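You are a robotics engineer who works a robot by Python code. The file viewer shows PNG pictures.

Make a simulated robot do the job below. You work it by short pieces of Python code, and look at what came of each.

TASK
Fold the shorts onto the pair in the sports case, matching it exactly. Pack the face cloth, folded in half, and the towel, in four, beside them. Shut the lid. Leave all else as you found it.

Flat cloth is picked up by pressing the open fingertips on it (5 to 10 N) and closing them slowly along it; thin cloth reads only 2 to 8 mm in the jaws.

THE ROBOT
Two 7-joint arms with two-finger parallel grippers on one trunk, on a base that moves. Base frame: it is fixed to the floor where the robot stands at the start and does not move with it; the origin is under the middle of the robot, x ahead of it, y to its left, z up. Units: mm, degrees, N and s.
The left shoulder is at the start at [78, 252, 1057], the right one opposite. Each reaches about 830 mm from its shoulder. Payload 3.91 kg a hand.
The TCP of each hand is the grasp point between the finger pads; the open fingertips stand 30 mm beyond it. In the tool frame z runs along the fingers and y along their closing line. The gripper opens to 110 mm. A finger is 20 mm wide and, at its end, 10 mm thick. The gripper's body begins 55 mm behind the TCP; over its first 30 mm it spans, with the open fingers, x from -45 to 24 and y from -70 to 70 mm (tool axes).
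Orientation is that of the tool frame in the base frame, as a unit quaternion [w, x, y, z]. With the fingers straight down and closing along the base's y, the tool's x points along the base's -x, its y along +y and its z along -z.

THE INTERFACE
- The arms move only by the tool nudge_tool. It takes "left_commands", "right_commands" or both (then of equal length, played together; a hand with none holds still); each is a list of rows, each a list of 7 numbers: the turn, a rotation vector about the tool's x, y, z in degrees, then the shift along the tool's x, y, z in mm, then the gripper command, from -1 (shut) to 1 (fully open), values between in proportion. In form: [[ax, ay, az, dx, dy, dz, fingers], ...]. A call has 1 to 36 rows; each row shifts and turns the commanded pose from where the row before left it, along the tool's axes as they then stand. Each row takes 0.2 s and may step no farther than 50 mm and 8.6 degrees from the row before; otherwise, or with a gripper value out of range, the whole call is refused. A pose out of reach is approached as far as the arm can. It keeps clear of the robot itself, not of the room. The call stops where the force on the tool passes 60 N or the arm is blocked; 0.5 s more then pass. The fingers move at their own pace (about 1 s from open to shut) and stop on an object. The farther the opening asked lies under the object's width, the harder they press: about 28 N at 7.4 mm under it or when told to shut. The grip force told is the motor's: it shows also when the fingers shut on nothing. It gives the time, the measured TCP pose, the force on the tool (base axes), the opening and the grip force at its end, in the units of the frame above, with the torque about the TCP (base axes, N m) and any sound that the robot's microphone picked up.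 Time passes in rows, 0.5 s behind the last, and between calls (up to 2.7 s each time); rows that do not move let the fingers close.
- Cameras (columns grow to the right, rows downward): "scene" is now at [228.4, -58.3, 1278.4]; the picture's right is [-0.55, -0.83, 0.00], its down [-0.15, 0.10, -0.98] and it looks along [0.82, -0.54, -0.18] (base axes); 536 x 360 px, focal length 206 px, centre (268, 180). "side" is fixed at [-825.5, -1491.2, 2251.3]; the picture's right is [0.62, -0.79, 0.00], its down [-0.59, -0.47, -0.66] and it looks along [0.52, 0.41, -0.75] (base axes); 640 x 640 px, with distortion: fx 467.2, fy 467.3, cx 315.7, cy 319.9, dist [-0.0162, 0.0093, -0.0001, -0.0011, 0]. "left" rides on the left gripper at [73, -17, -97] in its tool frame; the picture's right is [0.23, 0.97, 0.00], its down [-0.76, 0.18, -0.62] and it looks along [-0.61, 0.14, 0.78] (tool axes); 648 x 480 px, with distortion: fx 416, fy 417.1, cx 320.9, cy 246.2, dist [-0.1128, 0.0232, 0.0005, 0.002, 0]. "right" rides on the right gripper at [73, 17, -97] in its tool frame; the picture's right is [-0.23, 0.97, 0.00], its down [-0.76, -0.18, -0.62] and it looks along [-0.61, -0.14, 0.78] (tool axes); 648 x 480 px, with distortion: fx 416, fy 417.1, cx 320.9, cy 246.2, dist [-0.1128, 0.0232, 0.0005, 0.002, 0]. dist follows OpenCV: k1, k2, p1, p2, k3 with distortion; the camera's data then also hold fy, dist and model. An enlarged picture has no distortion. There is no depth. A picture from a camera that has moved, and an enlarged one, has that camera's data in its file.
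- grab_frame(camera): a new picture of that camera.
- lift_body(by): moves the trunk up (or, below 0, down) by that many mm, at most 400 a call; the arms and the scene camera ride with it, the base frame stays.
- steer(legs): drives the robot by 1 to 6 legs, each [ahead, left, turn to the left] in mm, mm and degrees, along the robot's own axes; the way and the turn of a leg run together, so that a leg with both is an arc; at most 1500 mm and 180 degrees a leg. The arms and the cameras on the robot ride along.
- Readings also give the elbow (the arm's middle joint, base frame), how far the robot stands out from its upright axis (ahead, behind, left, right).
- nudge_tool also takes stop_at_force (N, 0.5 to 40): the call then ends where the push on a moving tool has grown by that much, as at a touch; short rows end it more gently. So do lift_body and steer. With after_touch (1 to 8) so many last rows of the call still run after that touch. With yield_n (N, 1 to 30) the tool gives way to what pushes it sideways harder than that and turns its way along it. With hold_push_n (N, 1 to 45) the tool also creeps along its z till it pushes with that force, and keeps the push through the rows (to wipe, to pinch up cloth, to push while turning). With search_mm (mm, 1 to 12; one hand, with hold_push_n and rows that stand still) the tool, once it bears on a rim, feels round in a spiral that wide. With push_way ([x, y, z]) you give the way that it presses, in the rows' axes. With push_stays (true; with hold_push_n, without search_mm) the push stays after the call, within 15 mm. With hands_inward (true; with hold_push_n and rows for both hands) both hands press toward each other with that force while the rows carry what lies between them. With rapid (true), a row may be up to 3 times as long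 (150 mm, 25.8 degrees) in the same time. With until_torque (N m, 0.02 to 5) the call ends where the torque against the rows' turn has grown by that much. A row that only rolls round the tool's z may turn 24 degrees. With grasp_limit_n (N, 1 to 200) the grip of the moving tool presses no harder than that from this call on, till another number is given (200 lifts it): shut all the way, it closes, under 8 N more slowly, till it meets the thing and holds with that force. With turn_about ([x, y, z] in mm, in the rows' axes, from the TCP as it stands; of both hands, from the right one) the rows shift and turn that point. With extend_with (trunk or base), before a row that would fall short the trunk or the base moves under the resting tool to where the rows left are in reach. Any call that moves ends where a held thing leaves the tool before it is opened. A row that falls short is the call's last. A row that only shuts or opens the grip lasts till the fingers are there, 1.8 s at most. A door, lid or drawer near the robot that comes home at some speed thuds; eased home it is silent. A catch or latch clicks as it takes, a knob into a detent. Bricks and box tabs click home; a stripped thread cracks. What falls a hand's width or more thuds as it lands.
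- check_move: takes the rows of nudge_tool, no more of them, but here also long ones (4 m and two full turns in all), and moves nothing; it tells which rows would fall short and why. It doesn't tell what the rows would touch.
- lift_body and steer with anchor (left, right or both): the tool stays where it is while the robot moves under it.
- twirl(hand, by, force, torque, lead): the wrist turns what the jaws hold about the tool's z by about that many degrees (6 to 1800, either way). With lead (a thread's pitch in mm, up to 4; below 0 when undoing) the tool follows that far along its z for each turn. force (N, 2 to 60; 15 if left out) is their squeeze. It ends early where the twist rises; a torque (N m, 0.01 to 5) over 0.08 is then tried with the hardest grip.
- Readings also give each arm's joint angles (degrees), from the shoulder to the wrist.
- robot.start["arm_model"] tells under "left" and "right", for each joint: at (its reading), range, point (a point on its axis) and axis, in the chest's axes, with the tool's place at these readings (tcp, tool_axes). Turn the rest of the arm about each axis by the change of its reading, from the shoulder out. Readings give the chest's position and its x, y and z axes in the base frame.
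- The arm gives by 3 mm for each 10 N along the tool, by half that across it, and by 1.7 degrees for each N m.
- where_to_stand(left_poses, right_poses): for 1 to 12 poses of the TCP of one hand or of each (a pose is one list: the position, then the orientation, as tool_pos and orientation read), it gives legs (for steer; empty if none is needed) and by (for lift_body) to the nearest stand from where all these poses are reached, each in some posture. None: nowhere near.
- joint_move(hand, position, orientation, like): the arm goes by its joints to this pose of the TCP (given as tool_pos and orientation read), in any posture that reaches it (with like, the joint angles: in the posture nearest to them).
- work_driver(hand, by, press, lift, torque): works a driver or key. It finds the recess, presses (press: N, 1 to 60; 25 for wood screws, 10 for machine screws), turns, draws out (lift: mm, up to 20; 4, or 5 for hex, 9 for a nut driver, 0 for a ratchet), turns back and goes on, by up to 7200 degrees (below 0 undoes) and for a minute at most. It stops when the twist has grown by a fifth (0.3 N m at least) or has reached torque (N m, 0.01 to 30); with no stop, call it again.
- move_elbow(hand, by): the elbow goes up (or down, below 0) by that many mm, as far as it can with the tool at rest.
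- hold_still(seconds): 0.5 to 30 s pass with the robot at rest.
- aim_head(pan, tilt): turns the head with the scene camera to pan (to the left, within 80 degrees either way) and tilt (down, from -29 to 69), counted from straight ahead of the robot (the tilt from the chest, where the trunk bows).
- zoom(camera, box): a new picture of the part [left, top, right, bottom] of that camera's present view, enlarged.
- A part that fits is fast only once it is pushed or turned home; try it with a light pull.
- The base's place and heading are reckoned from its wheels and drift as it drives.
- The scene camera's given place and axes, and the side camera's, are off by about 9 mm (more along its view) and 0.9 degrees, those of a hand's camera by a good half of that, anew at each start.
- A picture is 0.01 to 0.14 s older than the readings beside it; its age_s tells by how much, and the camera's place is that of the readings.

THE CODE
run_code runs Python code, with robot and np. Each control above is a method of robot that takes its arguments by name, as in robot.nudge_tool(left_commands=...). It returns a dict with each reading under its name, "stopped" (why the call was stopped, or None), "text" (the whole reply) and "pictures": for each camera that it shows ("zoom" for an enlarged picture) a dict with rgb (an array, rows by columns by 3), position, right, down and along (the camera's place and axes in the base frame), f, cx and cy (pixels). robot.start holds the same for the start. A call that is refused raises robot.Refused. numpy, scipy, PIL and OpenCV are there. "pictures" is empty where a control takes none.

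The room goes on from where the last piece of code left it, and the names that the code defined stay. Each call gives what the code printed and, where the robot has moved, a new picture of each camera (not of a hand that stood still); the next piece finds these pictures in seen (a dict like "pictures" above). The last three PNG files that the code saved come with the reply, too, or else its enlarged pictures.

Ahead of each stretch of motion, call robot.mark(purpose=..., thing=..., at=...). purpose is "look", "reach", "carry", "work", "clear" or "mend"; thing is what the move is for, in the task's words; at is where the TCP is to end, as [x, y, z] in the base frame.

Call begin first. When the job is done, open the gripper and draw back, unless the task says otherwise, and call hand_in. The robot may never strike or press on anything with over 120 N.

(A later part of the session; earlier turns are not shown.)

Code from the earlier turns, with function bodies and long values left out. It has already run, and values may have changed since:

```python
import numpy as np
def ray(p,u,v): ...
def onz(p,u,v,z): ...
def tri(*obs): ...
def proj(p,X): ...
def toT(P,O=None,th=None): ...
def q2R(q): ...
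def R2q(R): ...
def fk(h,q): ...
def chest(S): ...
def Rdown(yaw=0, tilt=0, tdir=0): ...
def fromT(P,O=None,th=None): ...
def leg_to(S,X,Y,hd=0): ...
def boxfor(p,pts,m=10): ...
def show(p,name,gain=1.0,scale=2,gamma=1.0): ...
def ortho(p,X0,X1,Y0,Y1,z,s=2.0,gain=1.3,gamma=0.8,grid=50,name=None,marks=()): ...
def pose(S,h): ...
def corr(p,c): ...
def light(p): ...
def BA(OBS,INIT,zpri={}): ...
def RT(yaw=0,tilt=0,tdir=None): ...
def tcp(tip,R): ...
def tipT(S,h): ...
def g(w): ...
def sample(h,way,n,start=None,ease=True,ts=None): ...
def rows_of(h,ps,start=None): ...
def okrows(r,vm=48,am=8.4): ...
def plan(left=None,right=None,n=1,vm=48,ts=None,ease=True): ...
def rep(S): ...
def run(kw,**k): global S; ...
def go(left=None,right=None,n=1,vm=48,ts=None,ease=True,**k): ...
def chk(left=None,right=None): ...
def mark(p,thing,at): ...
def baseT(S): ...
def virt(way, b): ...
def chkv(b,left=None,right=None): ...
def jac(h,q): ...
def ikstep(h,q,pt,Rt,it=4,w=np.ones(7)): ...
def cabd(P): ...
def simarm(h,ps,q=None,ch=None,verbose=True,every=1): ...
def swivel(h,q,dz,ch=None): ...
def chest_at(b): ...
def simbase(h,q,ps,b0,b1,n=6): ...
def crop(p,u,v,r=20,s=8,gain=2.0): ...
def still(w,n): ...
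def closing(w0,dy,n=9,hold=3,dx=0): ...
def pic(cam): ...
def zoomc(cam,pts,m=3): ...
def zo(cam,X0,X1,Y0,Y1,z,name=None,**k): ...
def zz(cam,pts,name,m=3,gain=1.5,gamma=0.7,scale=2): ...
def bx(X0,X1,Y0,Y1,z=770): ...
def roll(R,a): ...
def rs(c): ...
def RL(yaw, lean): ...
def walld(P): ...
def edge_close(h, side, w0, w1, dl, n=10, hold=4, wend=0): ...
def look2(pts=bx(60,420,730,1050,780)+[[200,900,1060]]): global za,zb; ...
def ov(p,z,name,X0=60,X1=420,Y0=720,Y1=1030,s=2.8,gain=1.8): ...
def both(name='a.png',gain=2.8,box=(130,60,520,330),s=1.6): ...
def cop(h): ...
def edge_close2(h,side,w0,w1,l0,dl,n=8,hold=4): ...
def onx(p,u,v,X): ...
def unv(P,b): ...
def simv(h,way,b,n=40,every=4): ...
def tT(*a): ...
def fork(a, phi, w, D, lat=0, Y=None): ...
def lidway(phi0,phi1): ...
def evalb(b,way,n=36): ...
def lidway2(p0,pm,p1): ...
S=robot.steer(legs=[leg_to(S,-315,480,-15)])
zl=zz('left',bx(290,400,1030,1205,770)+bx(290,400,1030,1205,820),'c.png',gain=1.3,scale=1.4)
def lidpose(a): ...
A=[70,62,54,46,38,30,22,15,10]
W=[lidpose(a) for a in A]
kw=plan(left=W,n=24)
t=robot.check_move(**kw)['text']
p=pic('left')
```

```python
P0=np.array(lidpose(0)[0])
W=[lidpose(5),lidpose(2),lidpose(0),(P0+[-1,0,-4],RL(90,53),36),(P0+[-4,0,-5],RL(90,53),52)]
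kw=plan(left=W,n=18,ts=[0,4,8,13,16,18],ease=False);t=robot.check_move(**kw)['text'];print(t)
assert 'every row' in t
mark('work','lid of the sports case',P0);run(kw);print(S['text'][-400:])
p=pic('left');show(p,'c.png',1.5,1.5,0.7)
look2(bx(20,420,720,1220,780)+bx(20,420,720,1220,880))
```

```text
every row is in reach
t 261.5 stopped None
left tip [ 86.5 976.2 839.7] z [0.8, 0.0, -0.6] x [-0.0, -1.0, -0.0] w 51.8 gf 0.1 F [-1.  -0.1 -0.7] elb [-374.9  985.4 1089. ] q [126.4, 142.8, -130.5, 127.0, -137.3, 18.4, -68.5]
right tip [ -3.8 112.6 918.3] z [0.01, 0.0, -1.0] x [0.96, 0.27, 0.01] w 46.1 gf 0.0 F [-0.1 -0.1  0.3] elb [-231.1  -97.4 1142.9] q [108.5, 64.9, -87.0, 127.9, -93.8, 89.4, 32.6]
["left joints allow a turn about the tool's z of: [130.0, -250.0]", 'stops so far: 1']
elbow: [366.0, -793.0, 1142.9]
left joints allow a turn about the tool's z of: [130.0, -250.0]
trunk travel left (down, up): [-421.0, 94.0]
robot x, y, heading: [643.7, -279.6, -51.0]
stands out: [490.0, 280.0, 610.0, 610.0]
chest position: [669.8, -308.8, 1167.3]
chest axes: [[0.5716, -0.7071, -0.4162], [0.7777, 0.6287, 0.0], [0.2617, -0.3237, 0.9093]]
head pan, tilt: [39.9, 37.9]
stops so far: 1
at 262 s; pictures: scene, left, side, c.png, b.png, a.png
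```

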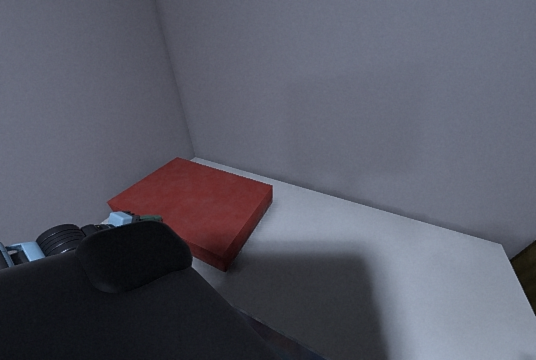

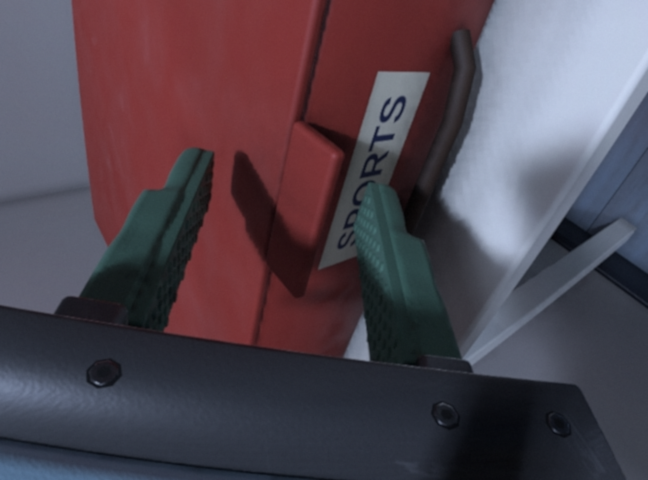

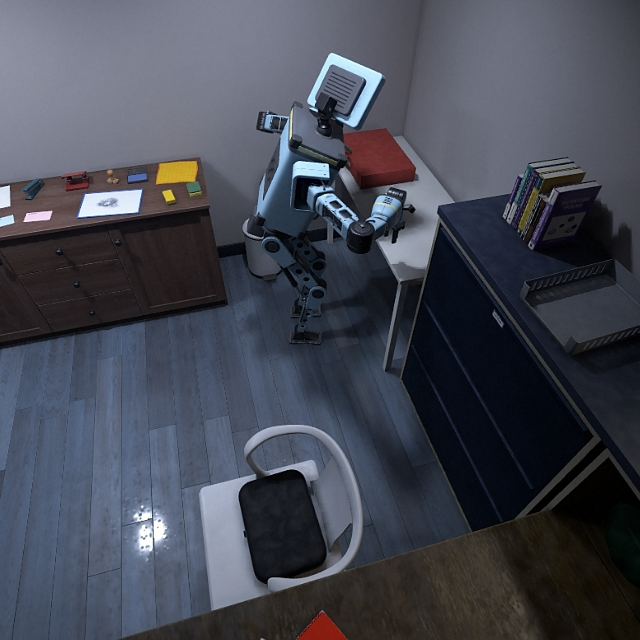

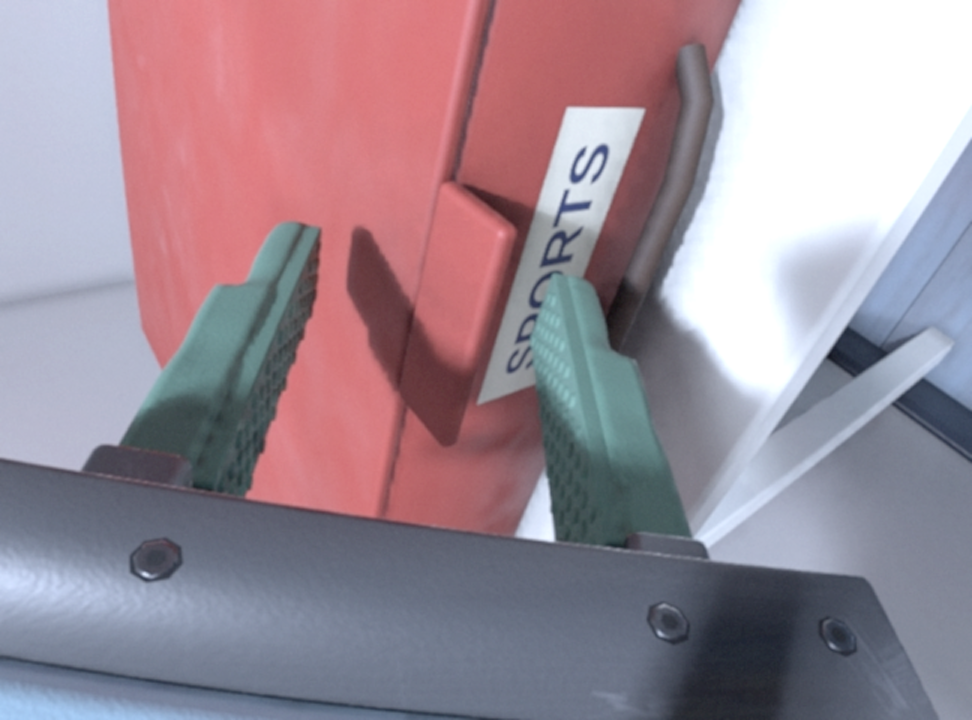

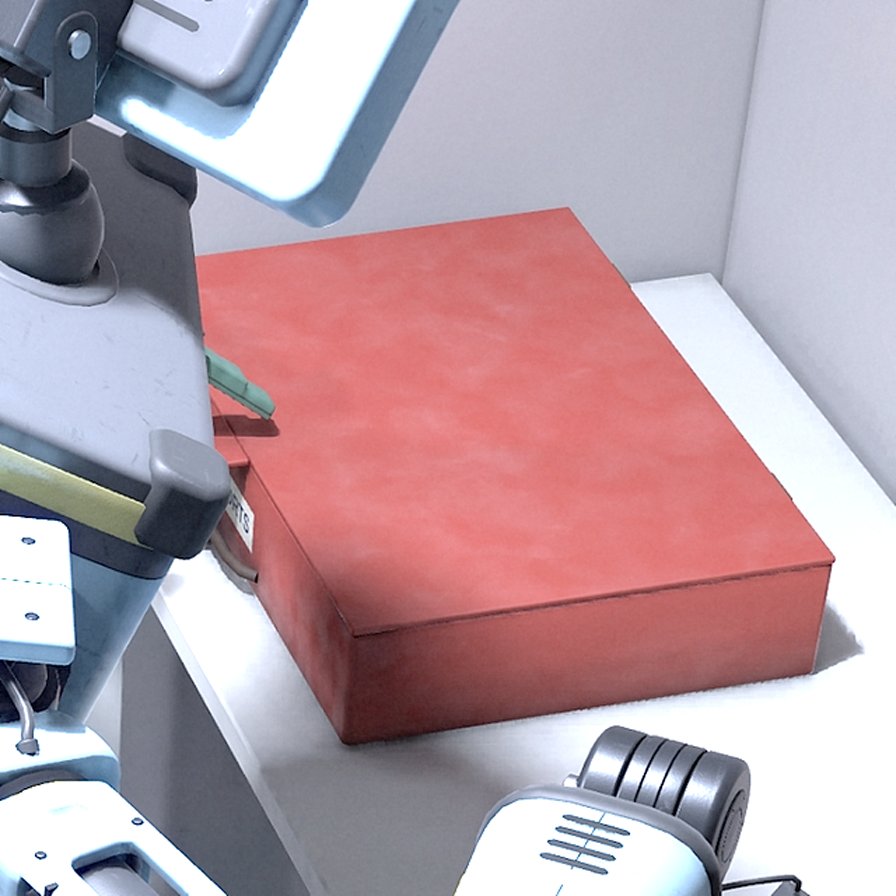

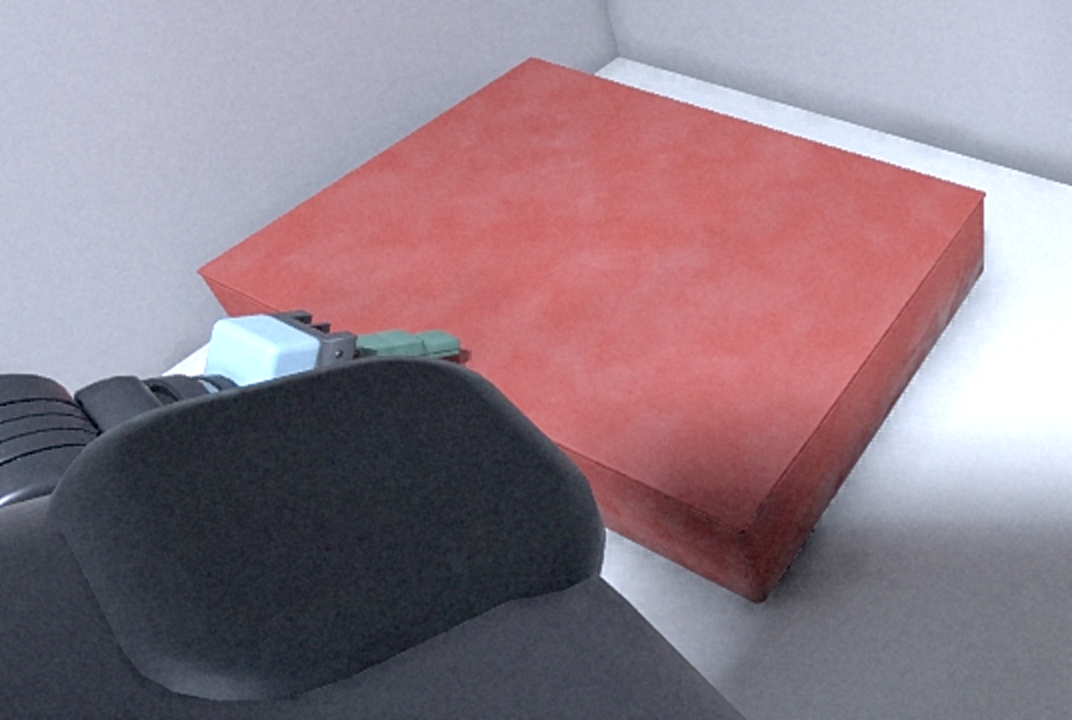

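```python
W=[([58,976,858],RL(90,50),60),([32,982,890],RL(90,40),70),([30,995,960],RL(90,20),80)]
kw=plan(left=W,n=10);t=robot.check_move(**kw)['text'];print(t)
simarm('left',sample('left',W,10),every=3)
if 'every row' in t:
    mark('clear','lid of the sports case',W[-1][0]);run(kw)
    look2(bx(20,420,720,1220,780)+bx(20,420,720,1220,880))
```

```text
every row is in reach
0 elb [-382.   983.9 1105.3] cab 796 err 0 [ 123.  144. -128.  129. -136.   18.  -68.]
3 elb [-379.   987.9 1201.4] cab 796 err 0 [ 102.  143. -114.  135. -123.   19.  -68.]
6 elb [-325.5  984.7 1301.6] cab 796 err 0 [ 78. 141. -91. 135. -93.  24. -78.]
9 elb [-311.9  979.8 1321.4] cab 796 err 0 [ 74. 141. -79. 131. -77.  38. -86.]
t 263.9 stopped None
left tip [ 29.6 995.7 960.4] z [0.34, -0.01, -0.94] x [-0.0, -1.0, 0.0] w 78.7 gf 0.2 F [-0.1  0.1 -0.1] elb [-314.8  981.3 1316.8] q [75.0, 141.3, -79.0, 130.8, -76.4, 39.5, -86.5]
right tip [ -3.7 112.6 918.3] z [0.01, 0.0, -1.0] x [0.96, 0.27, 0.01] w 46.1 gf 0.0 F [ 0.1 -0.   0.4] elb [-231.1  -97.4 1142.9] q [108.4, 64.9, -87.0, 127.9, -93.8, 89.4, 32.6]
["left joints allow a turn about the tool's z of: [90.0, -280.0]", 'stops so far: 1']
at 264 s; pictures: scene, left, side, b.png, a.png
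```

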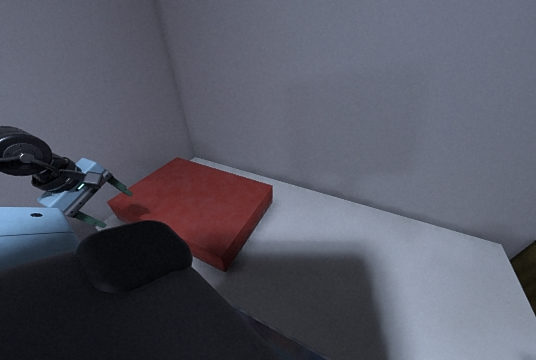

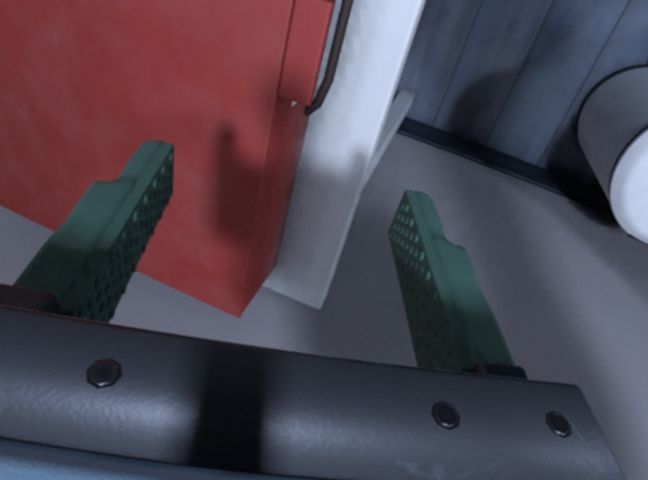

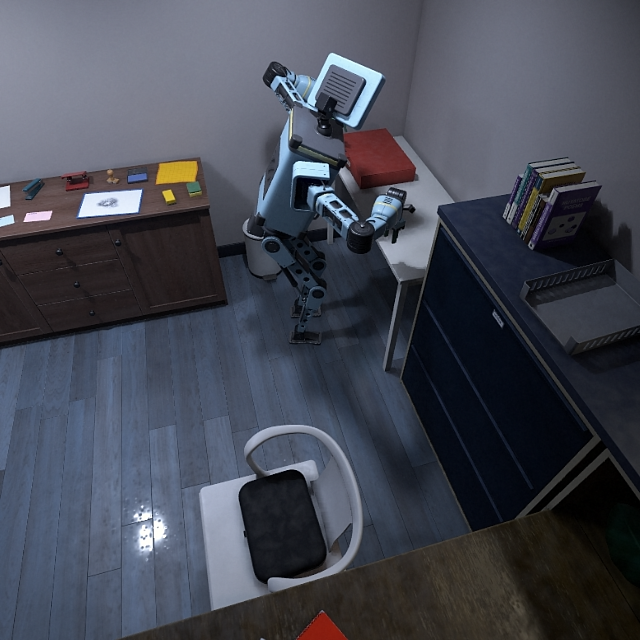

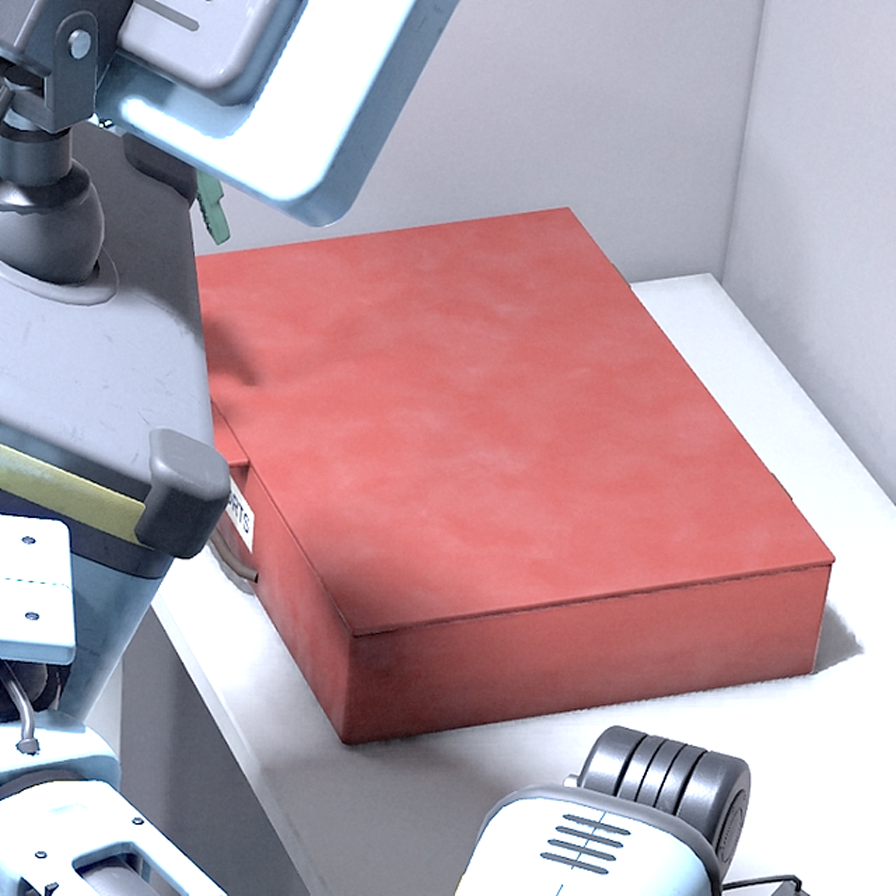

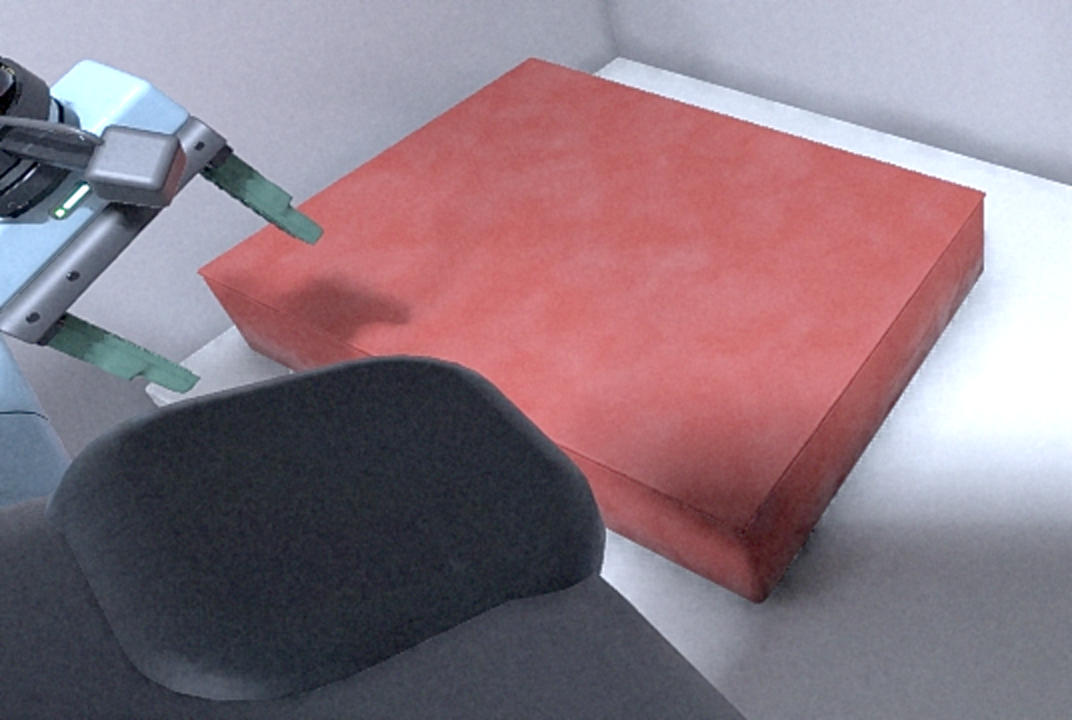

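```python
from PIL import Image
a0=np.array(robot.start['pictures']['side']['rgb']);a1=np.array(robot.grab_frame(camera='side')['pictures']['side']['rgb'])
d=np.clip(np.abs(a0.astype(int)-a1.astype(int))*3,0,255).astype(np.uint8)
Image.fromarray(np.hstack([a0,a1,d])).save('a.png')
```

```text
at 264 s; pictures: a.png
```

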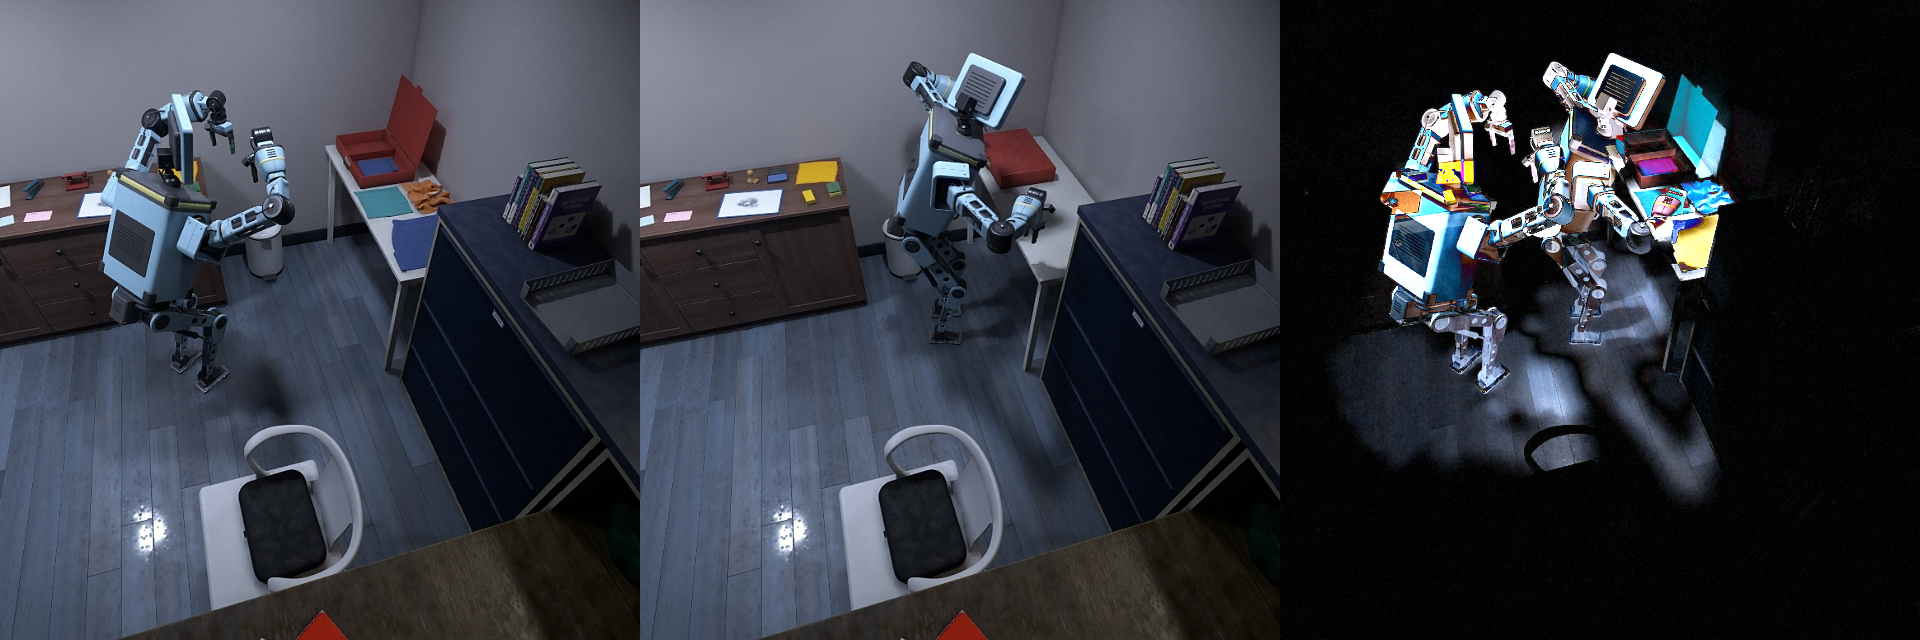

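Request:
hand_in()

```text
Handed in.
```

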